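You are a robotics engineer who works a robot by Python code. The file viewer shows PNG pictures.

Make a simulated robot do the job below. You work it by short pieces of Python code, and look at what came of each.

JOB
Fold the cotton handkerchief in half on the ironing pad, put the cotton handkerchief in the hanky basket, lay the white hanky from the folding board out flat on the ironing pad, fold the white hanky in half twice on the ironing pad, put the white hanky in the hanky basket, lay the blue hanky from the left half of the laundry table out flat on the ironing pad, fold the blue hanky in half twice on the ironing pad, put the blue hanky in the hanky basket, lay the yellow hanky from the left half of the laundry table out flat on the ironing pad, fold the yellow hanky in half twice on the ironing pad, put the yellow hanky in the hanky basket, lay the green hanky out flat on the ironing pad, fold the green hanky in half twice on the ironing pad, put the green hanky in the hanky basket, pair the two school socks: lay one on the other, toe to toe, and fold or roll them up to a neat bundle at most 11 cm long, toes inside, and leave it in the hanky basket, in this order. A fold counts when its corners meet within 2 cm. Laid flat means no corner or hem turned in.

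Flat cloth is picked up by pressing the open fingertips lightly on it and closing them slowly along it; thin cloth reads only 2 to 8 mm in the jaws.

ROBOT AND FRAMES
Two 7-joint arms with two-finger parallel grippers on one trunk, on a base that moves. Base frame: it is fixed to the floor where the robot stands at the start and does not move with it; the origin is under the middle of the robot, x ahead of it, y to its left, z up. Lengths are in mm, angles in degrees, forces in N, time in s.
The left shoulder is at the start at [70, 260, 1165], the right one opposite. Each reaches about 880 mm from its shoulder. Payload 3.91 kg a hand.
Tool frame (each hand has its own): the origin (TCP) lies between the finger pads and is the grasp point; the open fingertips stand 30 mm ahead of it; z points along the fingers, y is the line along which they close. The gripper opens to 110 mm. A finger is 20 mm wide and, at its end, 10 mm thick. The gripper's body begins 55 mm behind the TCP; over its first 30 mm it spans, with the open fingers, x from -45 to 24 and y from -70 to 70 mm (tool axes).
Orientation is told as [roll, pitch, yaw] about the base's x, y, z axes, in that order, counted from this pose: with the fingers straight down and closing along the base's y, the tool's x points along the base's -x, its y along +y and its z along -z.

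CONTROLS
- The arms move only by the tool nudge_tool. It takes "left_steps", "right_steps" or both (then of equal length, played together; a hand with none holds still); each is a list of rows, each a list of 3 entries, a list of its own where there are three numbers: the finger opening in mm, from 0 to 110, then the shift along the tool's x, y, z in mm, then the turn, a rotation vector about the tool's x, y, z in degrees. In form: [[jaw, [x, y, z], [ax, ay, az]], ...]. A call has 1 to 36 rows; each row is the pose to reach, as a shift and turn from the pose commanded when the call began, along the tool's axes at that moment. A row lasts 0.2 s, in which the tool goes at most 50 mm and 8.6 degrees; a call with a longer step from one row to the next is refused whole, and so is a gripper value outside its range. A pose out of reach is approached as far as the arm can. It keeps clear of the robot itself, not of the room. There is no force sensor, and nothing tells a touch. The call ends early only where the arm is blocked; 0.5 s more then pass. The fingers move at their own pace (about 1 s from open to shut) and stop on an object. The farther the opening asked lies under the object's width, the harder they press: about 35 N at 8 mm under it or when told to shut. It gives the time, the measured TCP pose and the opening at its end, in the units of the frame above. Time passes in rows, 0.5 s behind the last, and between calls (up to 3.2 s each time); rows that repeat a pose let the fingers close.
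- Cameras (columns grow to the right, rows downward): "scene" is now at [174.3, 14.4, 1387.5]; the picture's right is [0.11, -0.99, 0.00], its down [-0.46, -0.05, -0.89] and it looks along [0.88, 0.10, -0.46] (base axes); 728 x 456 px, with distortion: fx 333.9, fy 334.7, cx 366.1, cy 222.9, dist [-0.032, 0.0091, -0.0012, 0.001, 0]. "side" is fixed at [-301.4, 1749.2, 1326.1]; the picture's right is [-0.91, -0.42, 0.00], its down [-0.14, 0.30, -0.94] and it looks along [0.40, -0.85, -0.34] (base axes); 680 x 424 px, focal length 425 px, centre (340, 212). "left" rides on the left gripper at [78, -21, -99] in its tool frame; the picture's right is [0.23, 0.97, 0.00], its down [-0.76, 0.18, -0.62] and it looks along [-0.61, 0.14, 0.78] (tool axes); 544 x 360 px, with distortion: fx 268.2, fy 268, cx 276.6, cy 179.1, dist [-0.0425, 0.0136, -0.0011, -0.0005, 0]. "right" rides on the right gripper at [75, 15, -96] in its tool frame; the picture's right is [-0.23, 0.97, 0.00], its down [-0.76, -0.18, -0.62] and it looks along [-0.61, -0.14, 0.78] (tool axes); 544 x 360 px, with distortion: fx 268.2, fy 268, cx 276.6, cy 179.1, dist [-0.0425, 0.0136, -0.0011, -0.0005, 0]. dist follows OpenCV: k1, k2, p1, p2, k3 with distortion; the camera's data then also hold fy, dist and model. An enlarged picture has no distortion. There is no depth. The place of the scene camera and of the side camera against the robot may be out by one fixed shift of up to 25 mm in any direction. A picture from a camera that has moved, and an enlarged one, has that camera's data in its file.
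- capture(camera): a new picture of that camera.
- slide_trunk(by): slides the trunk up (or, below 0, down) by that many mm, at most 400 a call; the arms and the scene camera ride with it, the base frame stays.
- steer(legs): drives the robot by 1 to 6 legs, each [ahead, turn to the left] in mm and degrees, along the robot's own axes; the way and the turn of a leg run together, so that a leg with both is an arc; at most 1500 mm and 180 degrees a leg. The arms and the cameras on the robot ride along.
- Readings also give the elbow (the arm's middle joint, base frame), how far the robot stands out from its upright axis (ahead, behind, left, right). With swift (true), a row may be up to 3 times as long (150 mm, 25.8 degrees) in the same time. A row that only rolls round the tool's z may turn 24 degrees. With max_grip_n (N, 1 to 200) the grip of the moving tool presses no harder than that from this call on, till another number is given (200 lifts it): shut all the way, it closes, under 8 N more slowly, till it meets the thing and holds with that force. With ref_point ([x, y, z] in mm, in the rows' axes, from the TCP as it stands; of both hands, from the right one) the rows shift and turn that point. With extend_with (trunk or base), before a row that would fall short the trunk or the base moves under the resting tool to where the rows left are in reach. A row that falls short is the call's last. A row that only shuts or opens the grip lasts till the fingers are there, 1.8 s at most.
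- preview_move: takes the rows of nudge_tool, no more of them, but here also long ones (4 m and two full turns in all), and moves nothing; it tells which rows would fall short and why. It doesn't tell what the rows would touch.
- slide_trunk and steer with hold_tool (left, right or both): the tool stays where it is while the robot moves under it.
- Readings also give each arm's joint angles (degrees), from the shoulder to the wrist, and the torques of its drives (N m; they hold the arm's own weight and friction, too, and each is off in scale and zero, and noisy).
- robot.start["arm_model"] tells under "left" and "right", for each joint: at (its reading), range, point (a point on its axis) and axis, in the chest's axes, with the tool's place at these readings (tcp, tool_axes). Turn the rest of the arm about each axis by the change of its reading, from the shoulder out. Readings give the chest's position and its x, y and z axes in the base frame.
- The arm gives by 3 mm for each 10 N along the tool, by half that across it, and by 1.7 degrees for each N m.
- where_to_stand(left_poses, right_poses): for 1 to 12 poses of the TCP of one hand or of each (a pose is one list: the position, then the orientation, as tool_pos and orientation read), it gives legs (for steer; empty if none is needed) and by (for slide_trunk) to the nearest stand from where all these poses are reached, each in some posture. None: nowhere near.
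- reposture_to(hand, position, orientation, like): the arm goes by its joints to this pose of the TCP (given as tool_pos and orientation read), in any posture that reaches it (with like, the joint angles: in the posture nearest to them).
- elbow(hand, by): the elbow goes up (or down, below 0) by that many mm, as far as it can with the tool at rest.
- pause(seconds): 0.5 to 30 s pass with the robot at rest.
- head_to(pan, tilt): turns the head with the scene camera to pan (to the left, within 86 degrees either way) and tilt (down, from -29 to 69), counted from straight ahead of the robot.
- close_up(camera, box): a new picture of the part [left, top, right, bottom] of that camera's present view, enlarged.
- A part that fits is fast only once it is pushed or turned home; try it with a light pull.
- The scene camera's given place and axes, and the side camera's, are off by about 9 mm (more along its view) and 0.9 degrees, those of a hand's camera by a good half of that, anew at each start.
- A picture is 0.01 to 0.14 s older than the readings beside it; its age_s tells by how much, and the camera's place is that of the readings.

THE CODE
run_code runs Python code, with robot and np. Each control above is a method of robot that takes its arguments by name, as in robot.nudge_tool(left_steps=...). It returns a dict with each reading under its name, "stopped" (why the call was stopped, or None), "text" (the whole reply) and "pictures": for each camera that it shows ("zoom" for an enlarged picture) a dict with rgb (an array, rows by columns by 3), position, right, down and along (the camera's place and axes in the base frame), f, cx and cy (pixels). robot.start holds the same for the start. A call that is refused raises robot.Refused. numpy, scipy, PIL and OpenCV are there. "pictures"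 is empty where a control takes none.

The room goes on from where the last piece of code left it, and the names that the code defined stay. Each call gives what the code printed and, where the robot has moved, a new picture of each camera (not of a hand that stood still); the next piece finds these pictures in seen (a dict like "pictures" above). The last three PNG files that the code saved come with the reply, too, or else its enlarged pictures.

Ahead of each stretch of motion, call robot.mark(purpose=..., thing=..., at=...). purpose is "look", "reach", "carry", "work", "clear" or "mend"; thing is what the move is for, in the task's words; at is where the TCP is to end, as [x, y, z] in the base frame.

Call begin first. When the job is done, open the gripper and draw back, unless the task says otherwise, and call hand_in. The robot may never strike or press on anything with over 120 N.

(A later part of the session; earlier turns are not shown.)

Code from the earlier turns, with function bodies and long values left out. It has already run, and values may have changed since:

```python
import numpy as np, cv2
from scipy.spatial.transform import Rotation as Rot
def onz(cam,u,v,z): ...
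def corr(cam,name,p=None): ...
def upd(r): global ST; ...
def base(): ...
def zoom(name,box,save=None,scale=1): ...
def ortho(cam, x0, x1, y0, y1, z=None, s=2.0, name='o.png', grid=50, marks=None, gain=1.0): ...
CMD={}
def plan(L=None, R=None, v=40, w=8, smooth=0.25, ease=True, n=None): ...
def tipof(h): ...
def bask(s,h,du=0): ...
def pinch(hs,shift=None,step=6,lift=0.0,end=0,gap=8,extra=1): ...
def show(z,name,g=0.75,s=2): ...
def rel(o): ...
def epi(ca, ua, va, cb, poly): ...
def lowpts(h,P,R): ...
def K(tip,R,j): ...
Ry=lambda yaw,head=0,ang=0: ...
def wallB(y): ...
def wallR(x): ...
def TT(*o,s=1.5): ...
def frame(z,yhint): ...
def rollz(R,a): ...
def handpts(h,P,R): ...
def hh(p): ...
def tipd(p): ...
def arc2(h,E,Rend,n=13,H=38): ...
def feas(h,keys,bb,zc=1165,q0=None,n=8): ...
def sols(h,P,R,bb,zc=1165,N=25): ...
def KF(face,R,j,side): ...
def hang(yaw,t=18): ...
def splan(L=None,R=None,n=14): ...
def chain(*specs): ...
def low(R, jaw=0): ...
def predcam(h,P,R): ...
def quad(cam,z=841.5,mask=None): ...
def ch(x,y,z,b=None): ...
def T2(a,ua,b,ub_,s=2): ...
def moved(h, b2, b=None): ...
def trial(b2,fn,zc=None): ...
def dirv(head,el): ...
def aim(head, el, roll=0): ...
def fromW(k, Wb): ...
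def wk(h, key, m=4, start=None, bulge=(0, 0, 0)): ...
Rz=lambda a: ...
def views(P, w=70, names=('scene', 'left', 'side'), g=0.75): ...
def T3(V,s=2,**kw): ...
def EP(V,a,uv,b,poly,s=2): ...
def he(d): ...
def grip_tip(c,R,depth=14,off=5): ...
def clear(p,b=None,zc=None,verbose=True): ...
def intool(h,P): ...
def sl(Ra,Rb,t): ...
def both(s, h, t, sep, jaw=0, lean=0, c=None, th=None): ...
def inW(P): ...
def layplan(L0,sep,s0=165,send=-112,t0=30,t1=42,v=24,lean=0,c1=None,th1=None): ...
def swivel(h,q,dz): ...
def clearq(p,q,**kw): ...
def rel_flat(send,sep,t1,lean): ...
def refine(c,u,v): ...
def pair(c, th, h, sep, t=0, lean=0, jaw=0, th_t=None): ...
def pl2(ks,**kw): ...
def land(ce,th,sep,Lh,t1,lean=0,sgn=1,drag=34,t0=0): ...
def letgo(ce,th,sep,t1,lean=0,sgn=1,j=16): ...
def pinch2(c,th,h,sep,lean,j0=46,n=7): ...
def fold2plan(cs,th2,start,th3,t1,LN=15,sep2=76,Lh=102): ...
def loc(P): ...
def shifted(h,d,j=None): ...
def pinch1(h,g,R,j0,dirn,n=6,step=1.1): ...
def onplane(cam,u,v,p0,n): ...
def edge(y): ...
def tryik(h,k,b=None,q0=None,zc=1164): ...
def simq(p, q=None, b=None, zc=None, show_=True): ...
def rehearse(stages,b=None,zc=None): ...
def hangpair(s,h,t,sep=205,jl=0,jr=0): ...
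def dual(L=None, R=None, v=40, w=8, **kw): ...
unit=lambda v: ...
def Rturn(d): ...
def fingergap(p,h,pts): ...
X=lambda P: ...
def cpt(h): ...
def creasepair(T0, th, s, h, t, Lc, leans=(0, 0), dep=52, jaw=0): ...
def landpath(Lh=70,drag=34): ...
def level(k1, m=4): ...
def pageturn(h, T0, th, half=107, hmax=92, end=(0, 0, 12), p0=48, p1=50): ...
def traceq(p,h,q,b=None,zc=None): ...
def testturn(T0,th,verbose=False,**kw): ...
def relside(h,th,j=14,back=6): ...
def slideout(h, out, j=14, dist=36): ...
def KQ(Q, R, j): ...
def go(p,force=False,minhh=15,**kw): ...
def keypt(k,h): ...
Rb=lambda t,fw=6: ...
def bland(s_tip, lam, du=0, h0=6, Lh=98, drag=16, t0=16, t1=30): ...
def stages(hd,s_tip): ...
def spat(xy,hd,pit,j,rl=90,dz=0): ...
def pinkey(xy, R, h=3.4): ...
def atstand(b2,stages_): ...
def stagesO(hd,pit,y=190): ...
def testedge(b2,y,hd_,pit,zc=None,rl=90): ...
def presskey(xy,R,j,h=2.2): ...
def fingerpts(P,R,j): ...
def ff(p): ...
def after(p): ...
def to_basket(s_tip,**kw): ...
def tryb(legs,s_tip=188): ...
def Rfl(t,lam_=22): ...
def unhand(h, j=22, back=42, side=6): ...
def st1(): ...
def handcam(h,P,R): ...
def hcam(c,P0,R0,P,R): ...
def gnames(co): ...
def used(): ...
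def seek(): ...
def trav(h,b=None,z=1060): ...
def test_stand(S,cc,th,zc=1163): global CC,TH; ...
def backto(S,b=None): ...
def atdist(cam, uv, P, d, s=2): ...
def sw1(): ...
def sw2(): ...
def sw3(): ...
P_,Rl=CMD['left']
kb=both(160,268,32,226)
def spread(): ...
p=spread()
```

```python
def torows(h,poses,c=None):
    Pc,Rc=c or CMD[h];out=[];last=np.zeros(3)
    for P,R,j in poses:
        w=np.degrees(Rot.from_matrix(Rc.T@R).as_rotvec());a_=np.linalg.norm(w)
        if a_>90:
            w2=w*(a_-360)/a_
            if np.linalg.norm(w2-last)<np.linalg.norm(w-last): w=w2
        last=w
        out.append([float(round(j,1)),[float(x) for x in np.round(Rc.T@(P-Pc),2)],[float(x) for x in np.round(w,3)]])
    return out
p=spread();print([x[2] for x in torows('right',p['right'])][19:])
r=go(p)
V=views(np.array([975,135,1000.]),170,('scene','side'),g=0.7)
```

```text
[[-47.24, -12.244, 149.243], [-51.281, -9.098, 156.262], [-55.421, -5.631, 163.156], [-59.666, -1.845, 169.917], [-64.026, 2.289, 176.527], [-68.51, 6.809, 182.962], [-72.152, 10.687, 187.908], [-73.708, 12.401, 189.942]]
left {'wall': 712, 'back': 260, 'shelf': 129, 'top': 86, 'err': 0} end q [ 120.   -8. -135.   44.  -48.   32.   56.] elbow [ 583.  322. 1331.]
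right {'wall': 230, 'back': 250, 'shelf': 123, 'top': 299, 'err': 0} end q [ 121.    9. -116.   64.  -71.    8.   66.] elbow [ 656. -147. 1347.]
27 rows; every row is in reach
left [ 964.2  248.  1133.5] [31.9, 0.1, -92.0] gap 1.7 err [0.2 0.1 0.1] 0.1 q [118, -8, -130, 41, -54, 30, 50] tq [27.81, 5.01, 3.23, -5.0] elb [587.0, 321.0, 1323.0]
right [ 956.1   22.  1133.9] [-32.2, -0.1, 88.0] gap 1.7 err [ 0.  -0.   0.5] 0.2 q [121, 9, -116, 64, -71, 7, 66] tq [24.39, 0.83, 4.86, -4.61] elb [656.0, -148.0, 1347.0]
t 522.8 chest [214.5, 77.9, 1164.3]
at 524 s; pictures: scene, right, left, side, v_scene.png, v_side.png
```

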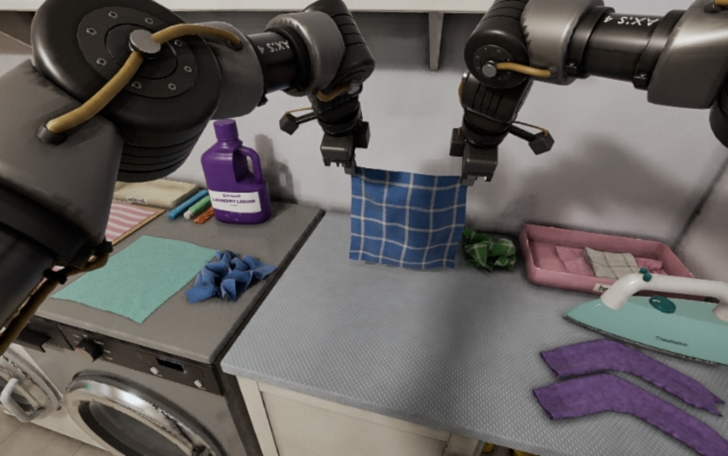

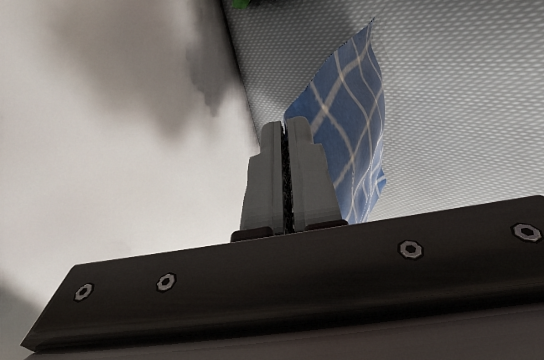

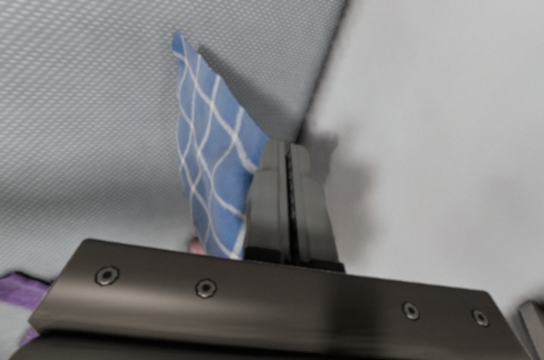

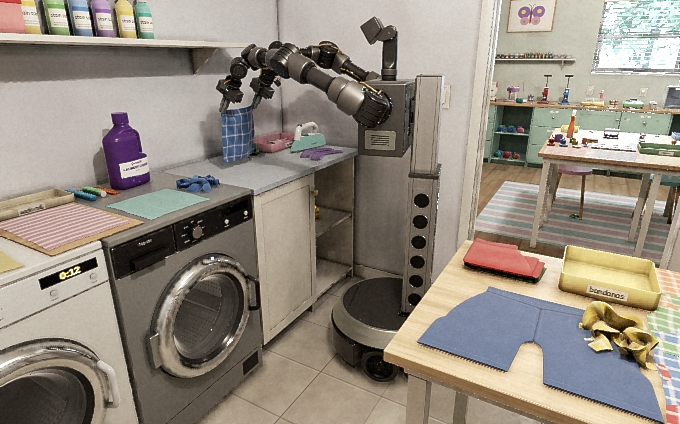

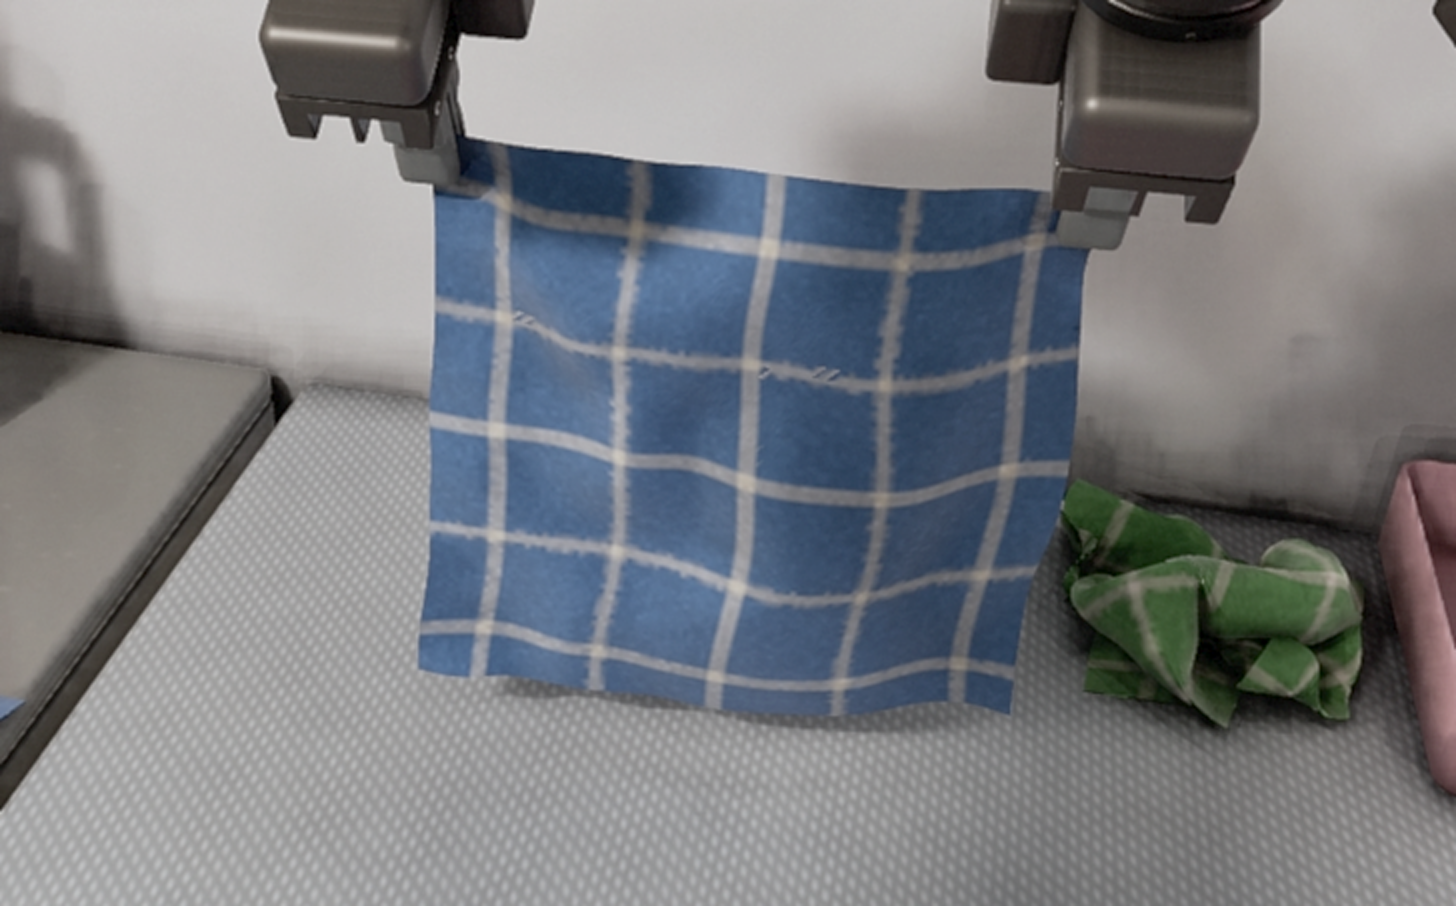

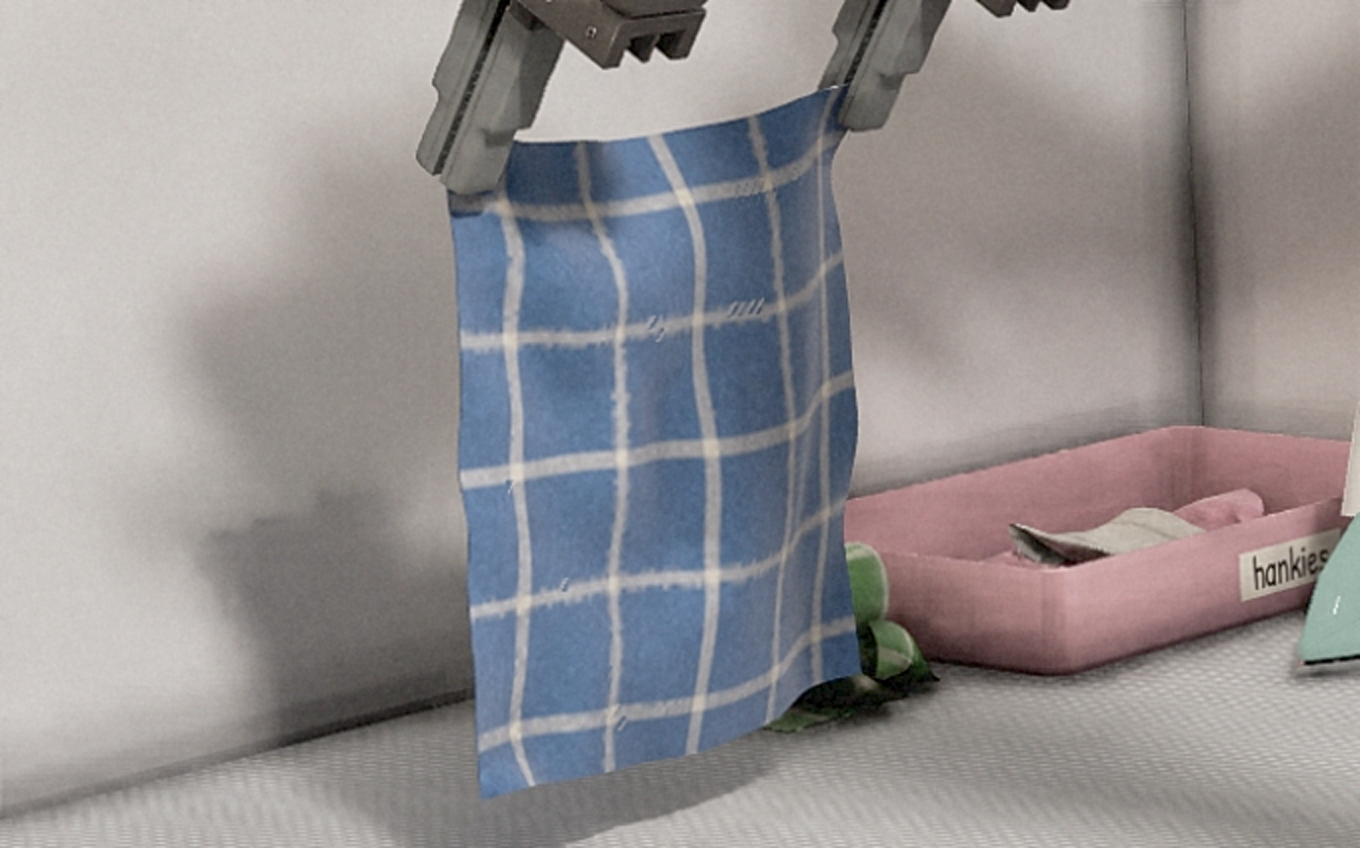

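```python
print(T3(V,scene=(418,668),side=(481,798)),T3(V,scene=(1010,713),side=(860,674)),T3(V,scene=(776,176),side=(657,135)))
robot.mark(purpose='carry',thing='blue hanky',at=[700,262,877])
r=go(layplan(230,234,s0=160,send=-104,t0=32,t1=36,lean=5))
upd(robot.head_to(pan=0,tilt=42))
V=views(np.array([815,140,845.]),150,('scene','side'),g=0.7)
```

```text
(array([984.1, 258.3, 878.8]), [4.2, 4.2]) (array([991.8,  12.9, 880.9]), [1.0, 1.0]) (array([ 984.4,  126.9, 1110.2]), [0.9, 0.9])
left {'wall': 719, 'back': 267, 'shelf': 142, 'top': 68, 'err': 0} end q [ 104.   17. -126.  125.  -50.  -41.   87.] elbow [ 588.  485. 1239.]
right {'wall': 250, 'back': 257, 'shelf': 137, 'top': 60, 'err': 0} end q [ 103.    2. -124.  133.  -83.  -39.  144.] elbow [ 691. -101. 1231.]
17 rows; every row is in reach
left [698.6 263.7 877.3] [36.0, -3.9, -95.0] gap 1.7 err [-0.1 -0.1  0.1] 0.2 q [105, 16, -127, 125, -50, -41, 88] tq [21.61, 0.17, 6.64, 0.41] elb [589.0, 481.0, 1243.0]
right [690.   24.5 877. ] [-36.2, -3.9, 90.9] gap 1.7 err [-0.3 -0.2 -0.2] 0.2 q [108, -2, -130, 133, -74, -39, 144] tq [19.02, 0.66, 3.65, -0.16] elb [680.0, -78.0, 1258.0]
t 527.4 chest [214.8, 77.6, 1163.0]
at 529 s; pictures: scene, right, left, side, v_scene.png, v_side.png
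```

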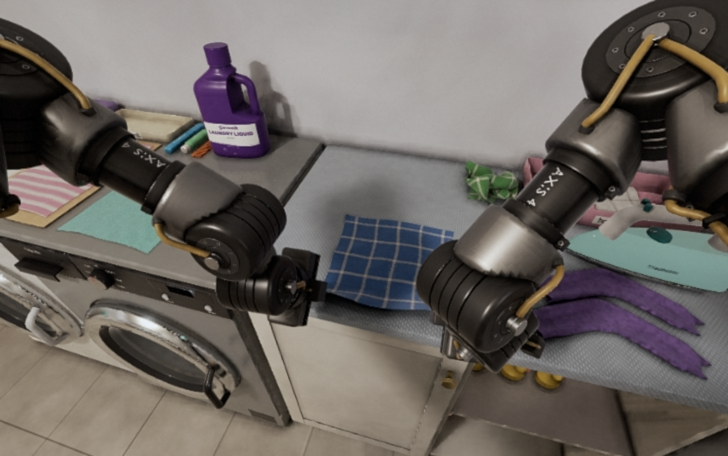

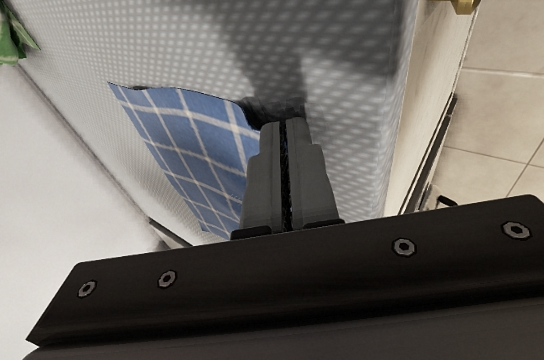

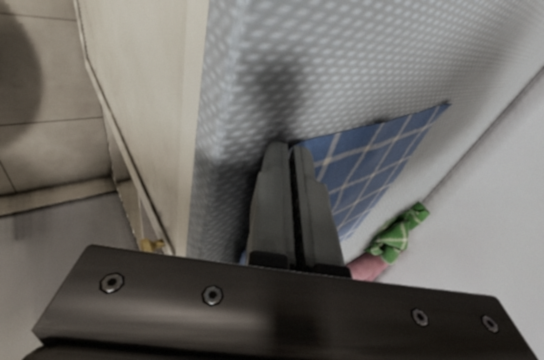

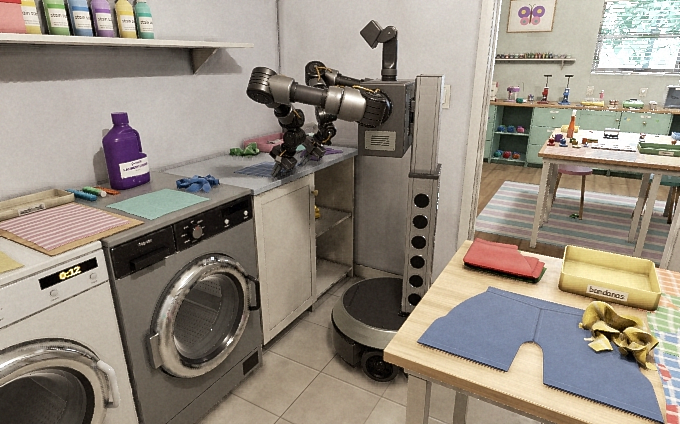

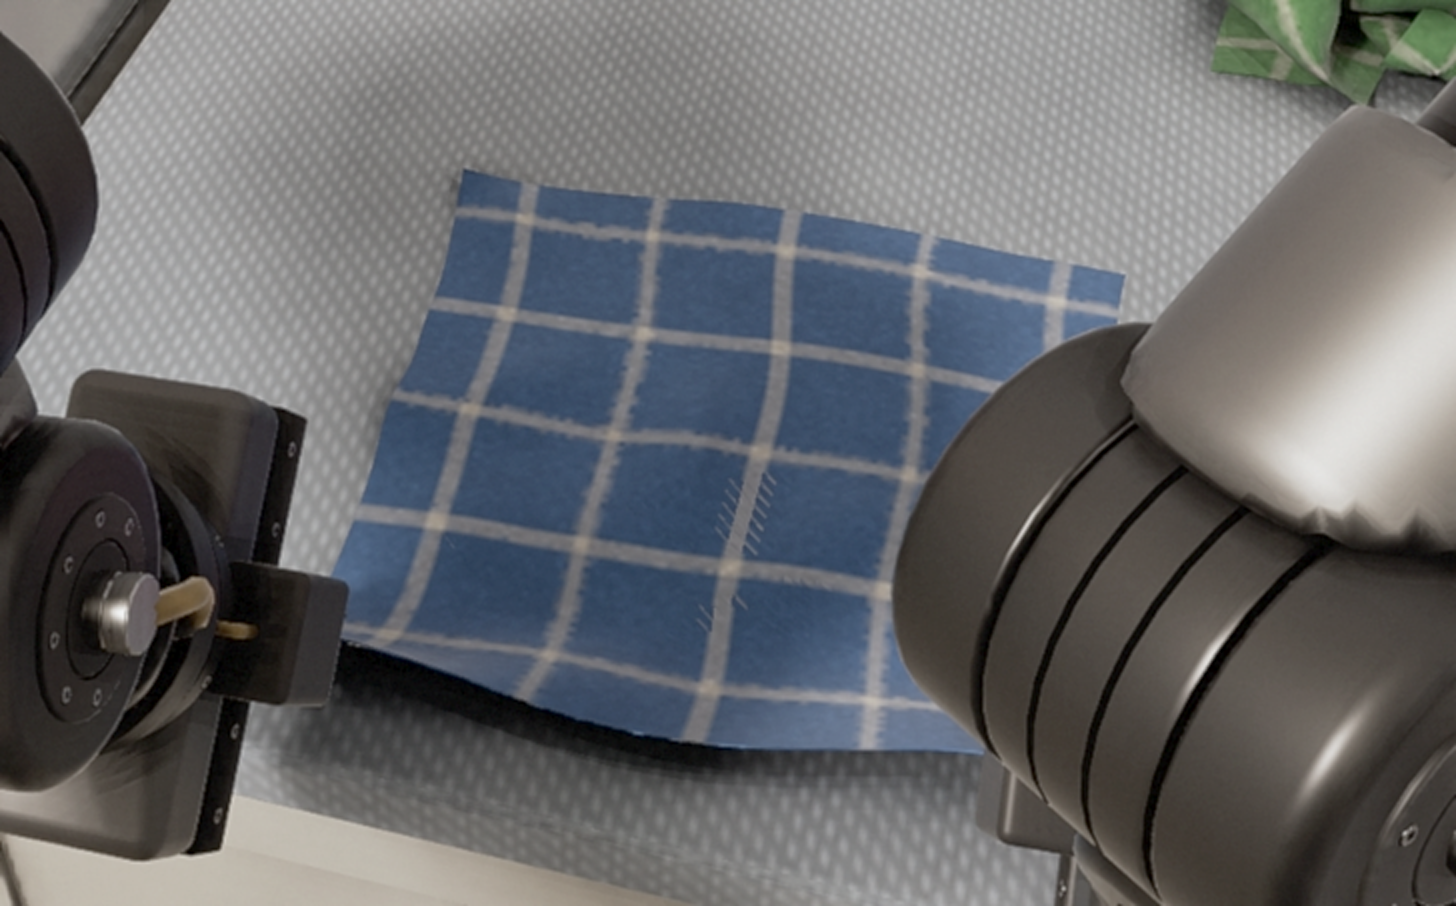

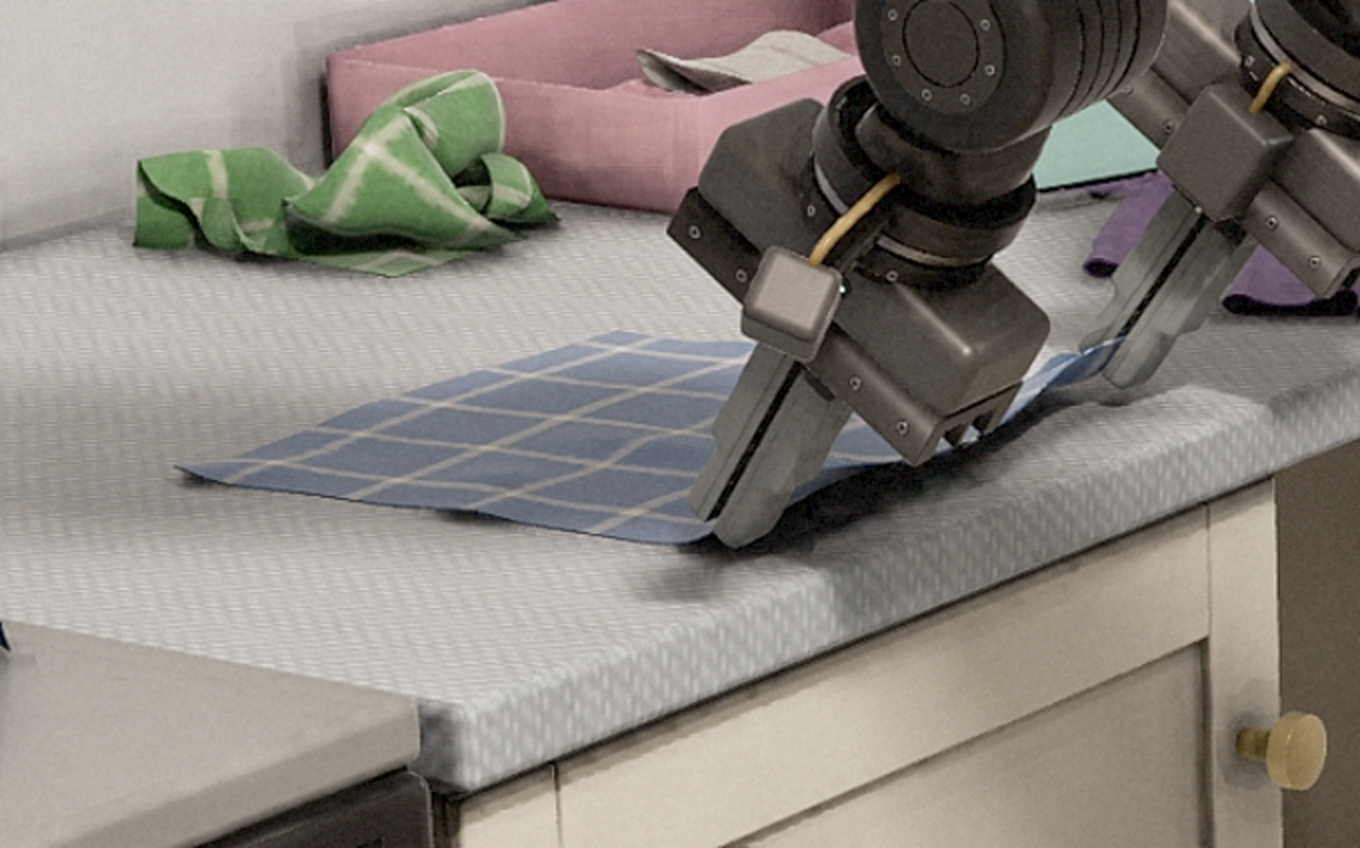

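```python
def rel_flat(send,sep,t1,lean,jend=100):
    a=both(send,13,t1,sep+3,jaw=12,lean=lean);b=both(send-4,15,t1,sep+22,jaw=12,lean=lean);c=both(send-7,22,t1,sep+52,jaw=12,lean=lean)
    ks=[both(send+15,55,t1*0.6,sep+66,jaw=50,lean=lean),both(-5,75,4,sep+40,jaw=jend,lean=3)]
    return chain(lambda:{'left':[a[0],a[0],b[0],c[0]],'right':[a[1],a[1],b[1],c[1]]},lambda:plan(L=[k[0] for k in ks],R=[k[1] for k in ks],v=32))
robot.mark(purpose='clear',thing='blue hanky',at=[814,278,945])
r=go(rel_flat(-104,234,36,5))
V=views(np.array([815,140,845.]),150,('scene','side'),g=0.7)
_=ortho(V['scene'],670,970,-10,290,z=842,s=3,name='o.png',gain=1.3)
```

```text
right {'wall': 228, 'back': 365, 'shelf': 246, 'top': 62, 'err': 0} end q [ 113.   19. -121.   95.  -62.   16.   86.] elbow [ 679. -211. 1290.]
left {'wall': 750, 'back': 377, 'shelf': 269, 'top': 74, 'err': 0} end q [ 111.    6. -127.   76.  -56.   27.   62.] elbow [ 596.  417. 1285.]
11 rows; every row is in reach
left [813.9 279.9 944.9] [3.9, -3.1, -91.9] gap 99.7 err [0.1 1.2 0. ] 0.3 q [109, 7, -122, 74, -61, 25, 59] tq [25.97, 1.64, 6.36, -1.78] elb [598.0, 423.0, 1274.0]
right [804.1   2.8 945.3] [-4.0, -3.1, 88.3] gap 99.8 err [0.  1.  0.4] 0.1 q [114, 18, -125, 96, -58, 17, 88] tq [22.57, 0.15, 6.14, -3.32] elb [676.0, -206.0, 1300.0]
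t 531.3 chest [214.4, 78.3, 1163.6]
at 531 s; pictures: scene, right, left, side, v_scene.png, v_side.png, o.png
```

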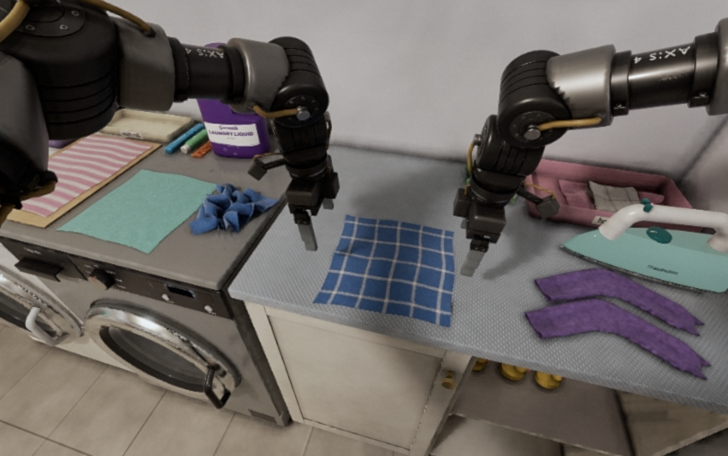

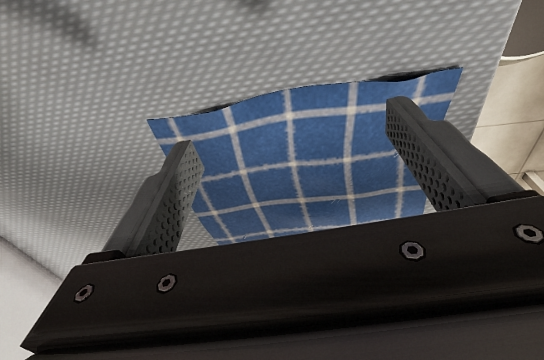

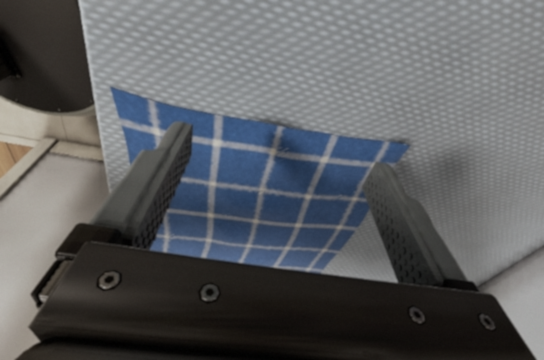

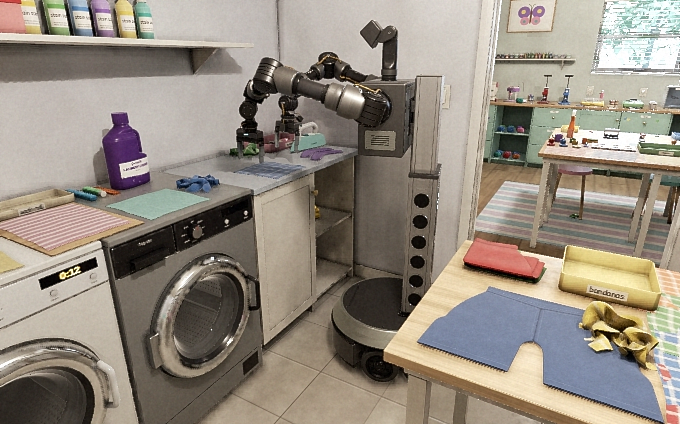

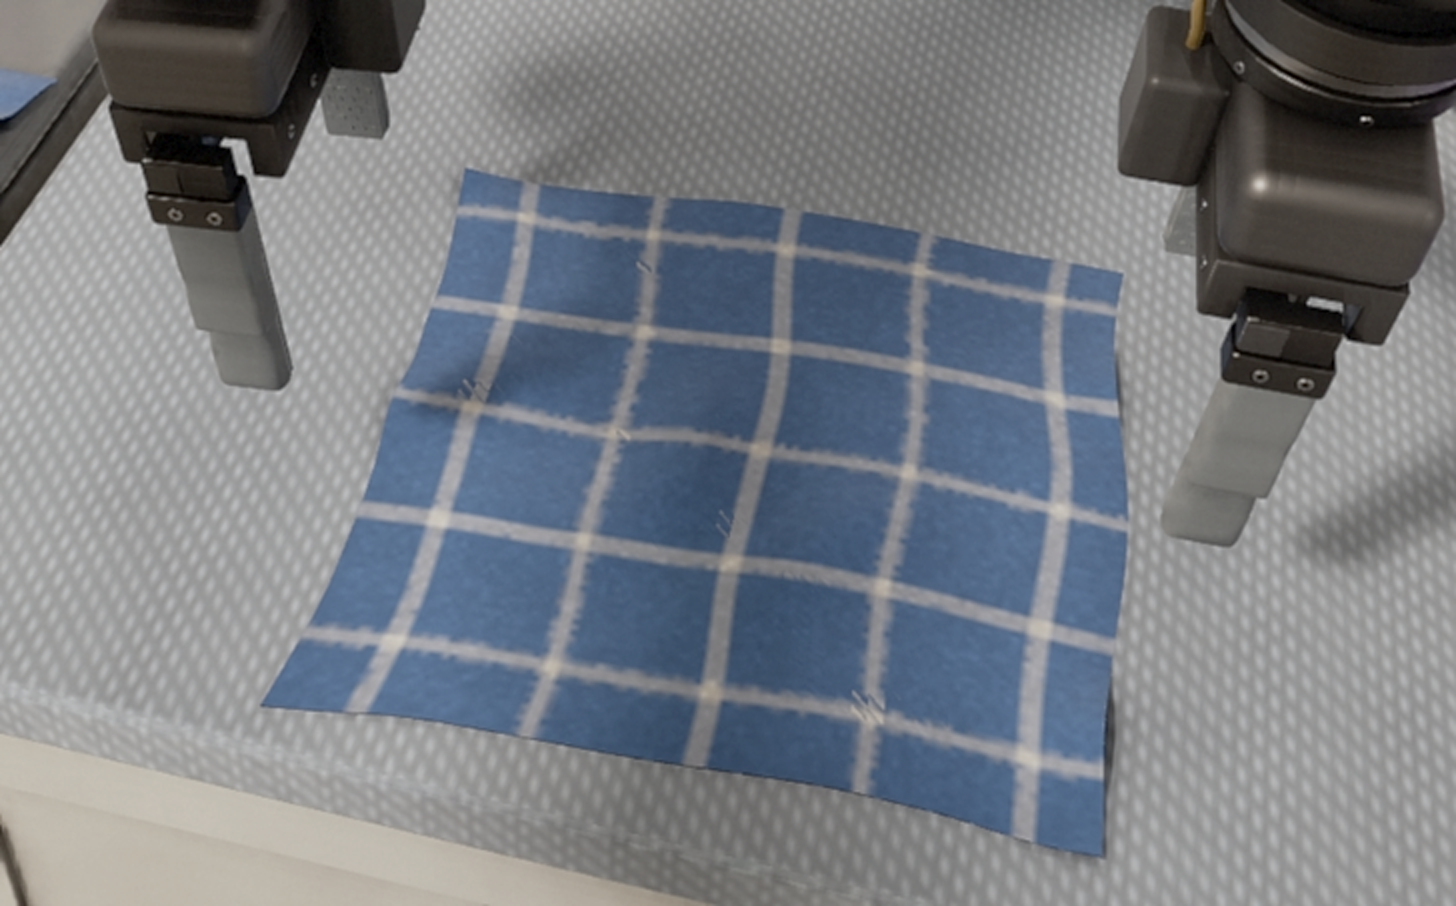

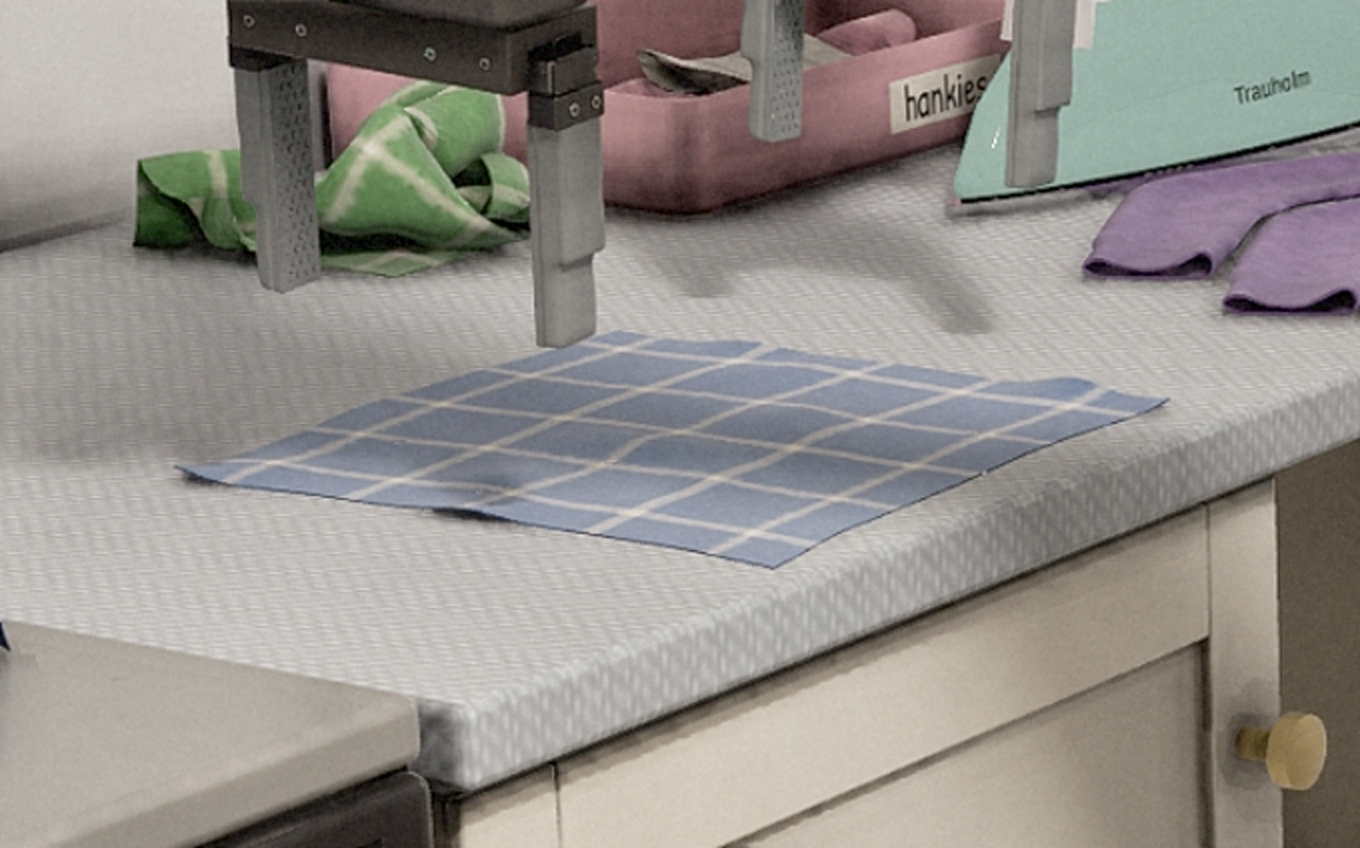

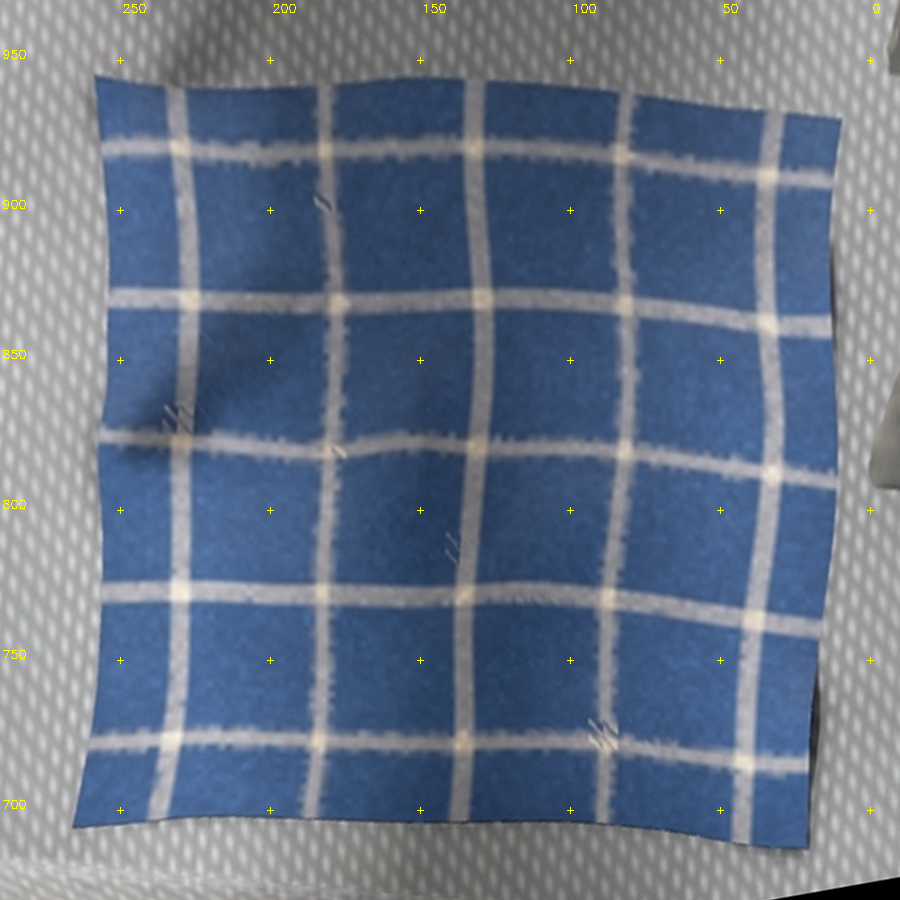

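```python
cl=corr(zoom('left',[90,60,430,285]),'left');show(cl,'l.png',0.7,2)
cr=corr(zoom('right',[130,30,480,262]),'right');show(cr,'r.png',0.7,2)
V['left']=cl;V['right']=cr
```

```text
at 531 s; pictures: l.png, r.png
```

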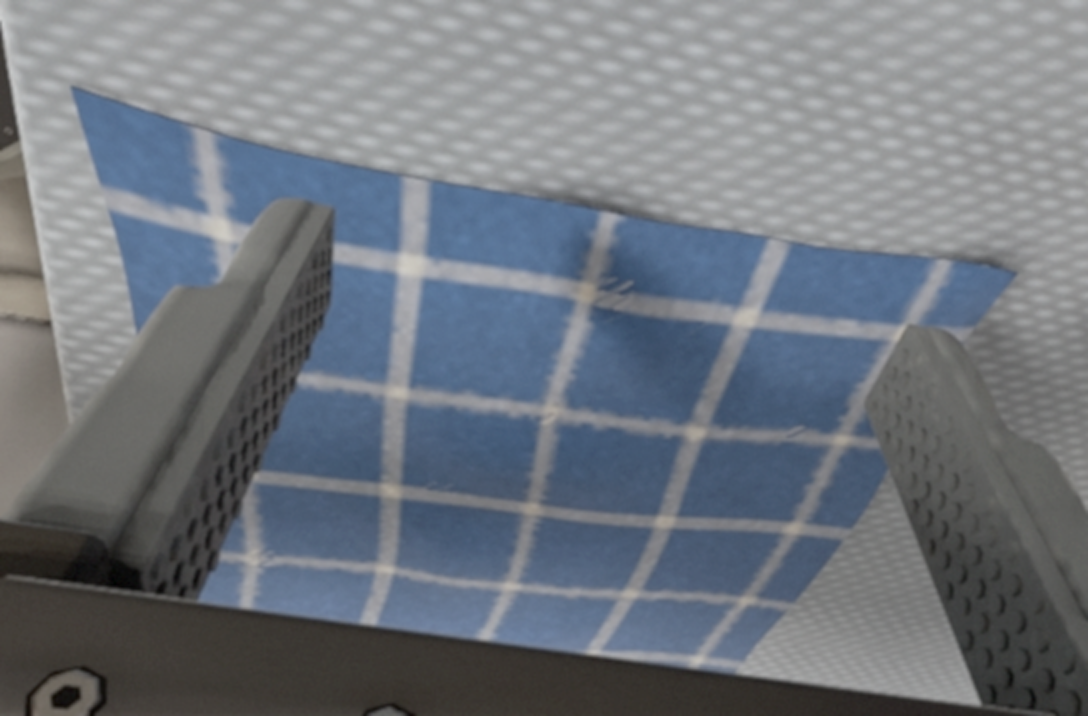

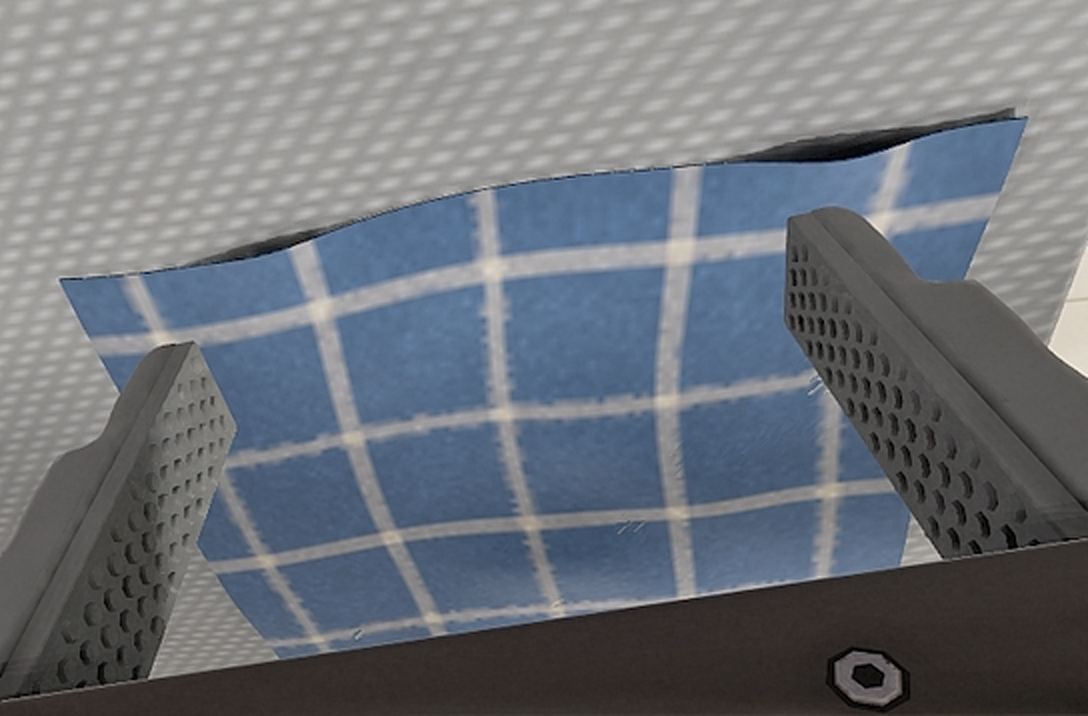

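```python
Lh_=[((262,706),(72,86)),((358,511),(416,178)),((393,395),(611,212)),((436,303),(779,239)),((466,169),(1018,272))]
Rh_=[((1105,856),(1027,117)),((1114,647),(687,167)),((1128,526),(484,189)),((1117,409),(303,243)),((1122,273),(61,279))]
for nm,Z in(('left',Lh_),('right',Rh_)):
    for a_,b_ in Z: print(nm,T3(V,**{'scene':a_,nm:b_}),onz(V[nm],b_[0]/2,b_[1]/2,841.5).round(1))
```

```text
left (array([696.1, 265.3, 839.2]), [0.6, 0.6]) [697.5 265.9 841.5]
left (array([773.5, 255.7, 840.1]), [0.9, 0.9]) [774.2 255.8 841.5]
left (array([823.1, 256.1, 843. ]), [1.0, 1.0]) [824.2 254.4 841.5]
left (array([871.5, 253. , 840.1]), [0.0, 0.0]) [870.9 253.8 841.5]
left (array([939.8, 256.7, 845.3]), [0.2, 0.2]) [942.8 254.6 841.5]
right (array([687.9,  21. , 842. ]), [1.0, 1.0]) [688.1  22.1 841.5]
right (array([761.5,  16.2, 840.5]), [0.5, 0.5]) [761.9  16.1 841.5]
right (array([810.2,  10.4, 840.8]), [0.1, 0.1]) [810.1  10.2 841.5]
right (array([859. ,  13. , 843.3]), [0.3, 0.3]) [859.4  13.5 841.5]
right (array([930.2,   9. , 840.9]), [0.8, 0.8]) [928.9   8.3 841.5]
at 531 s; pictures: none, as the robot has not moved
```

```python
mid=np.array([813.6,134.3]);th=-2.5;sep=211
kp=pair(mid,th,-0.5,sep,jaw=104)
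robot.mark(purpose='reach',thing='blue hanky',at=[float(x) for x in kp[0][0]])
r=go(pl2([pair(mid,th,22,sep+4,jaw=104),pair(mid,th,5,sep,jaw=104),kp],v=22))
robot.mark(purpose='work',thing='blue hanky',at=[float(x) for x in kp[0][0]])
r=go(pinch(['left','right'],step=7,end=55,extra=0))
V=views(np.array([815,140,850.]),150,('scene','side'),g=0.7)
```

```text
left {'wall': 702, 'back': 366, 'shelf': 267, 'top': 80, 'err': 0} end q [ 101.   -3. -127.   62.  -61.   27.   57.] elbow [ 619.  358. 1217.]
right {'wall': 261, 'back': 358, 'shelf': 250, 'top': 80, 'err': 0} end q [ 105.   10. -128.   84.  -57.   18.   86.] elbow [ 694. -153. 1245.]
6 rows; every row is in reach
left [817.8 240.3 871.3] [0.1, -0.1, -92.2] gap 103.7 err [-0.4  0.6  1.8] 0.3 q [102, -3, -128, 63, -59, 27, 59] tq [25.16, 1.24, 5.76, -1.6] elb [618.0, 358.0, 1221.0]
right [808.4  29.3 871.6] [-0.1, 0.0, 87.6] gap 103.7 err [-0.6  0.4  2.1] 0.1 q [105, 10, -126, 84, -58, 18, 86] tq [21.61, 0.15, 4.73, -2.88] elb [695.0, -155.0, 1243.0]
t 532.9 chest [213.9, 77.4, 1162.4]
left {'wall': 702, 'back': 366, 'shelf': 293, 'top': 80, 'err': 0} end q [ 102.   -4. -128.   63.  -59.   28.   58.] elbow [ 618.  356. 1219.]
right {'wall': 291, 'back': 358, 'shelf': 279, 'top': 80, 'err': 0} end q [ 105.   10. -126.   84.  -58.   18.   85.] elbow [ 694. -155. 1241.]
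7 rows; every row is in reach
left [817.5 240.  871.3] [0.0, -0.2, -92.4] gap 52.7 err [-0.7  0.3  1.8] 0.2 q [102, -3, -128, 63, -59, 27, 58] tq [24.44, 1.58, 4.77, -2.02] elb [618.0, 358.0, 1220.0]
right [808.6  29.5 871.5] [-0.1, -0.2, 87.5] gap 53.5 err [-0.4  0.6  2. ] 0.2 q [105, 11, -126, 84, -58, 18, 86] tq [22.03, -0.45, 4.39, -2.84] elb [695.0, -156.0, 1242.0]
t 537.3 chest [213.7, 77.7, 1162.3]
at 537 s; pictures: scene, right, left, side, v_scene.png, v_side.png
```

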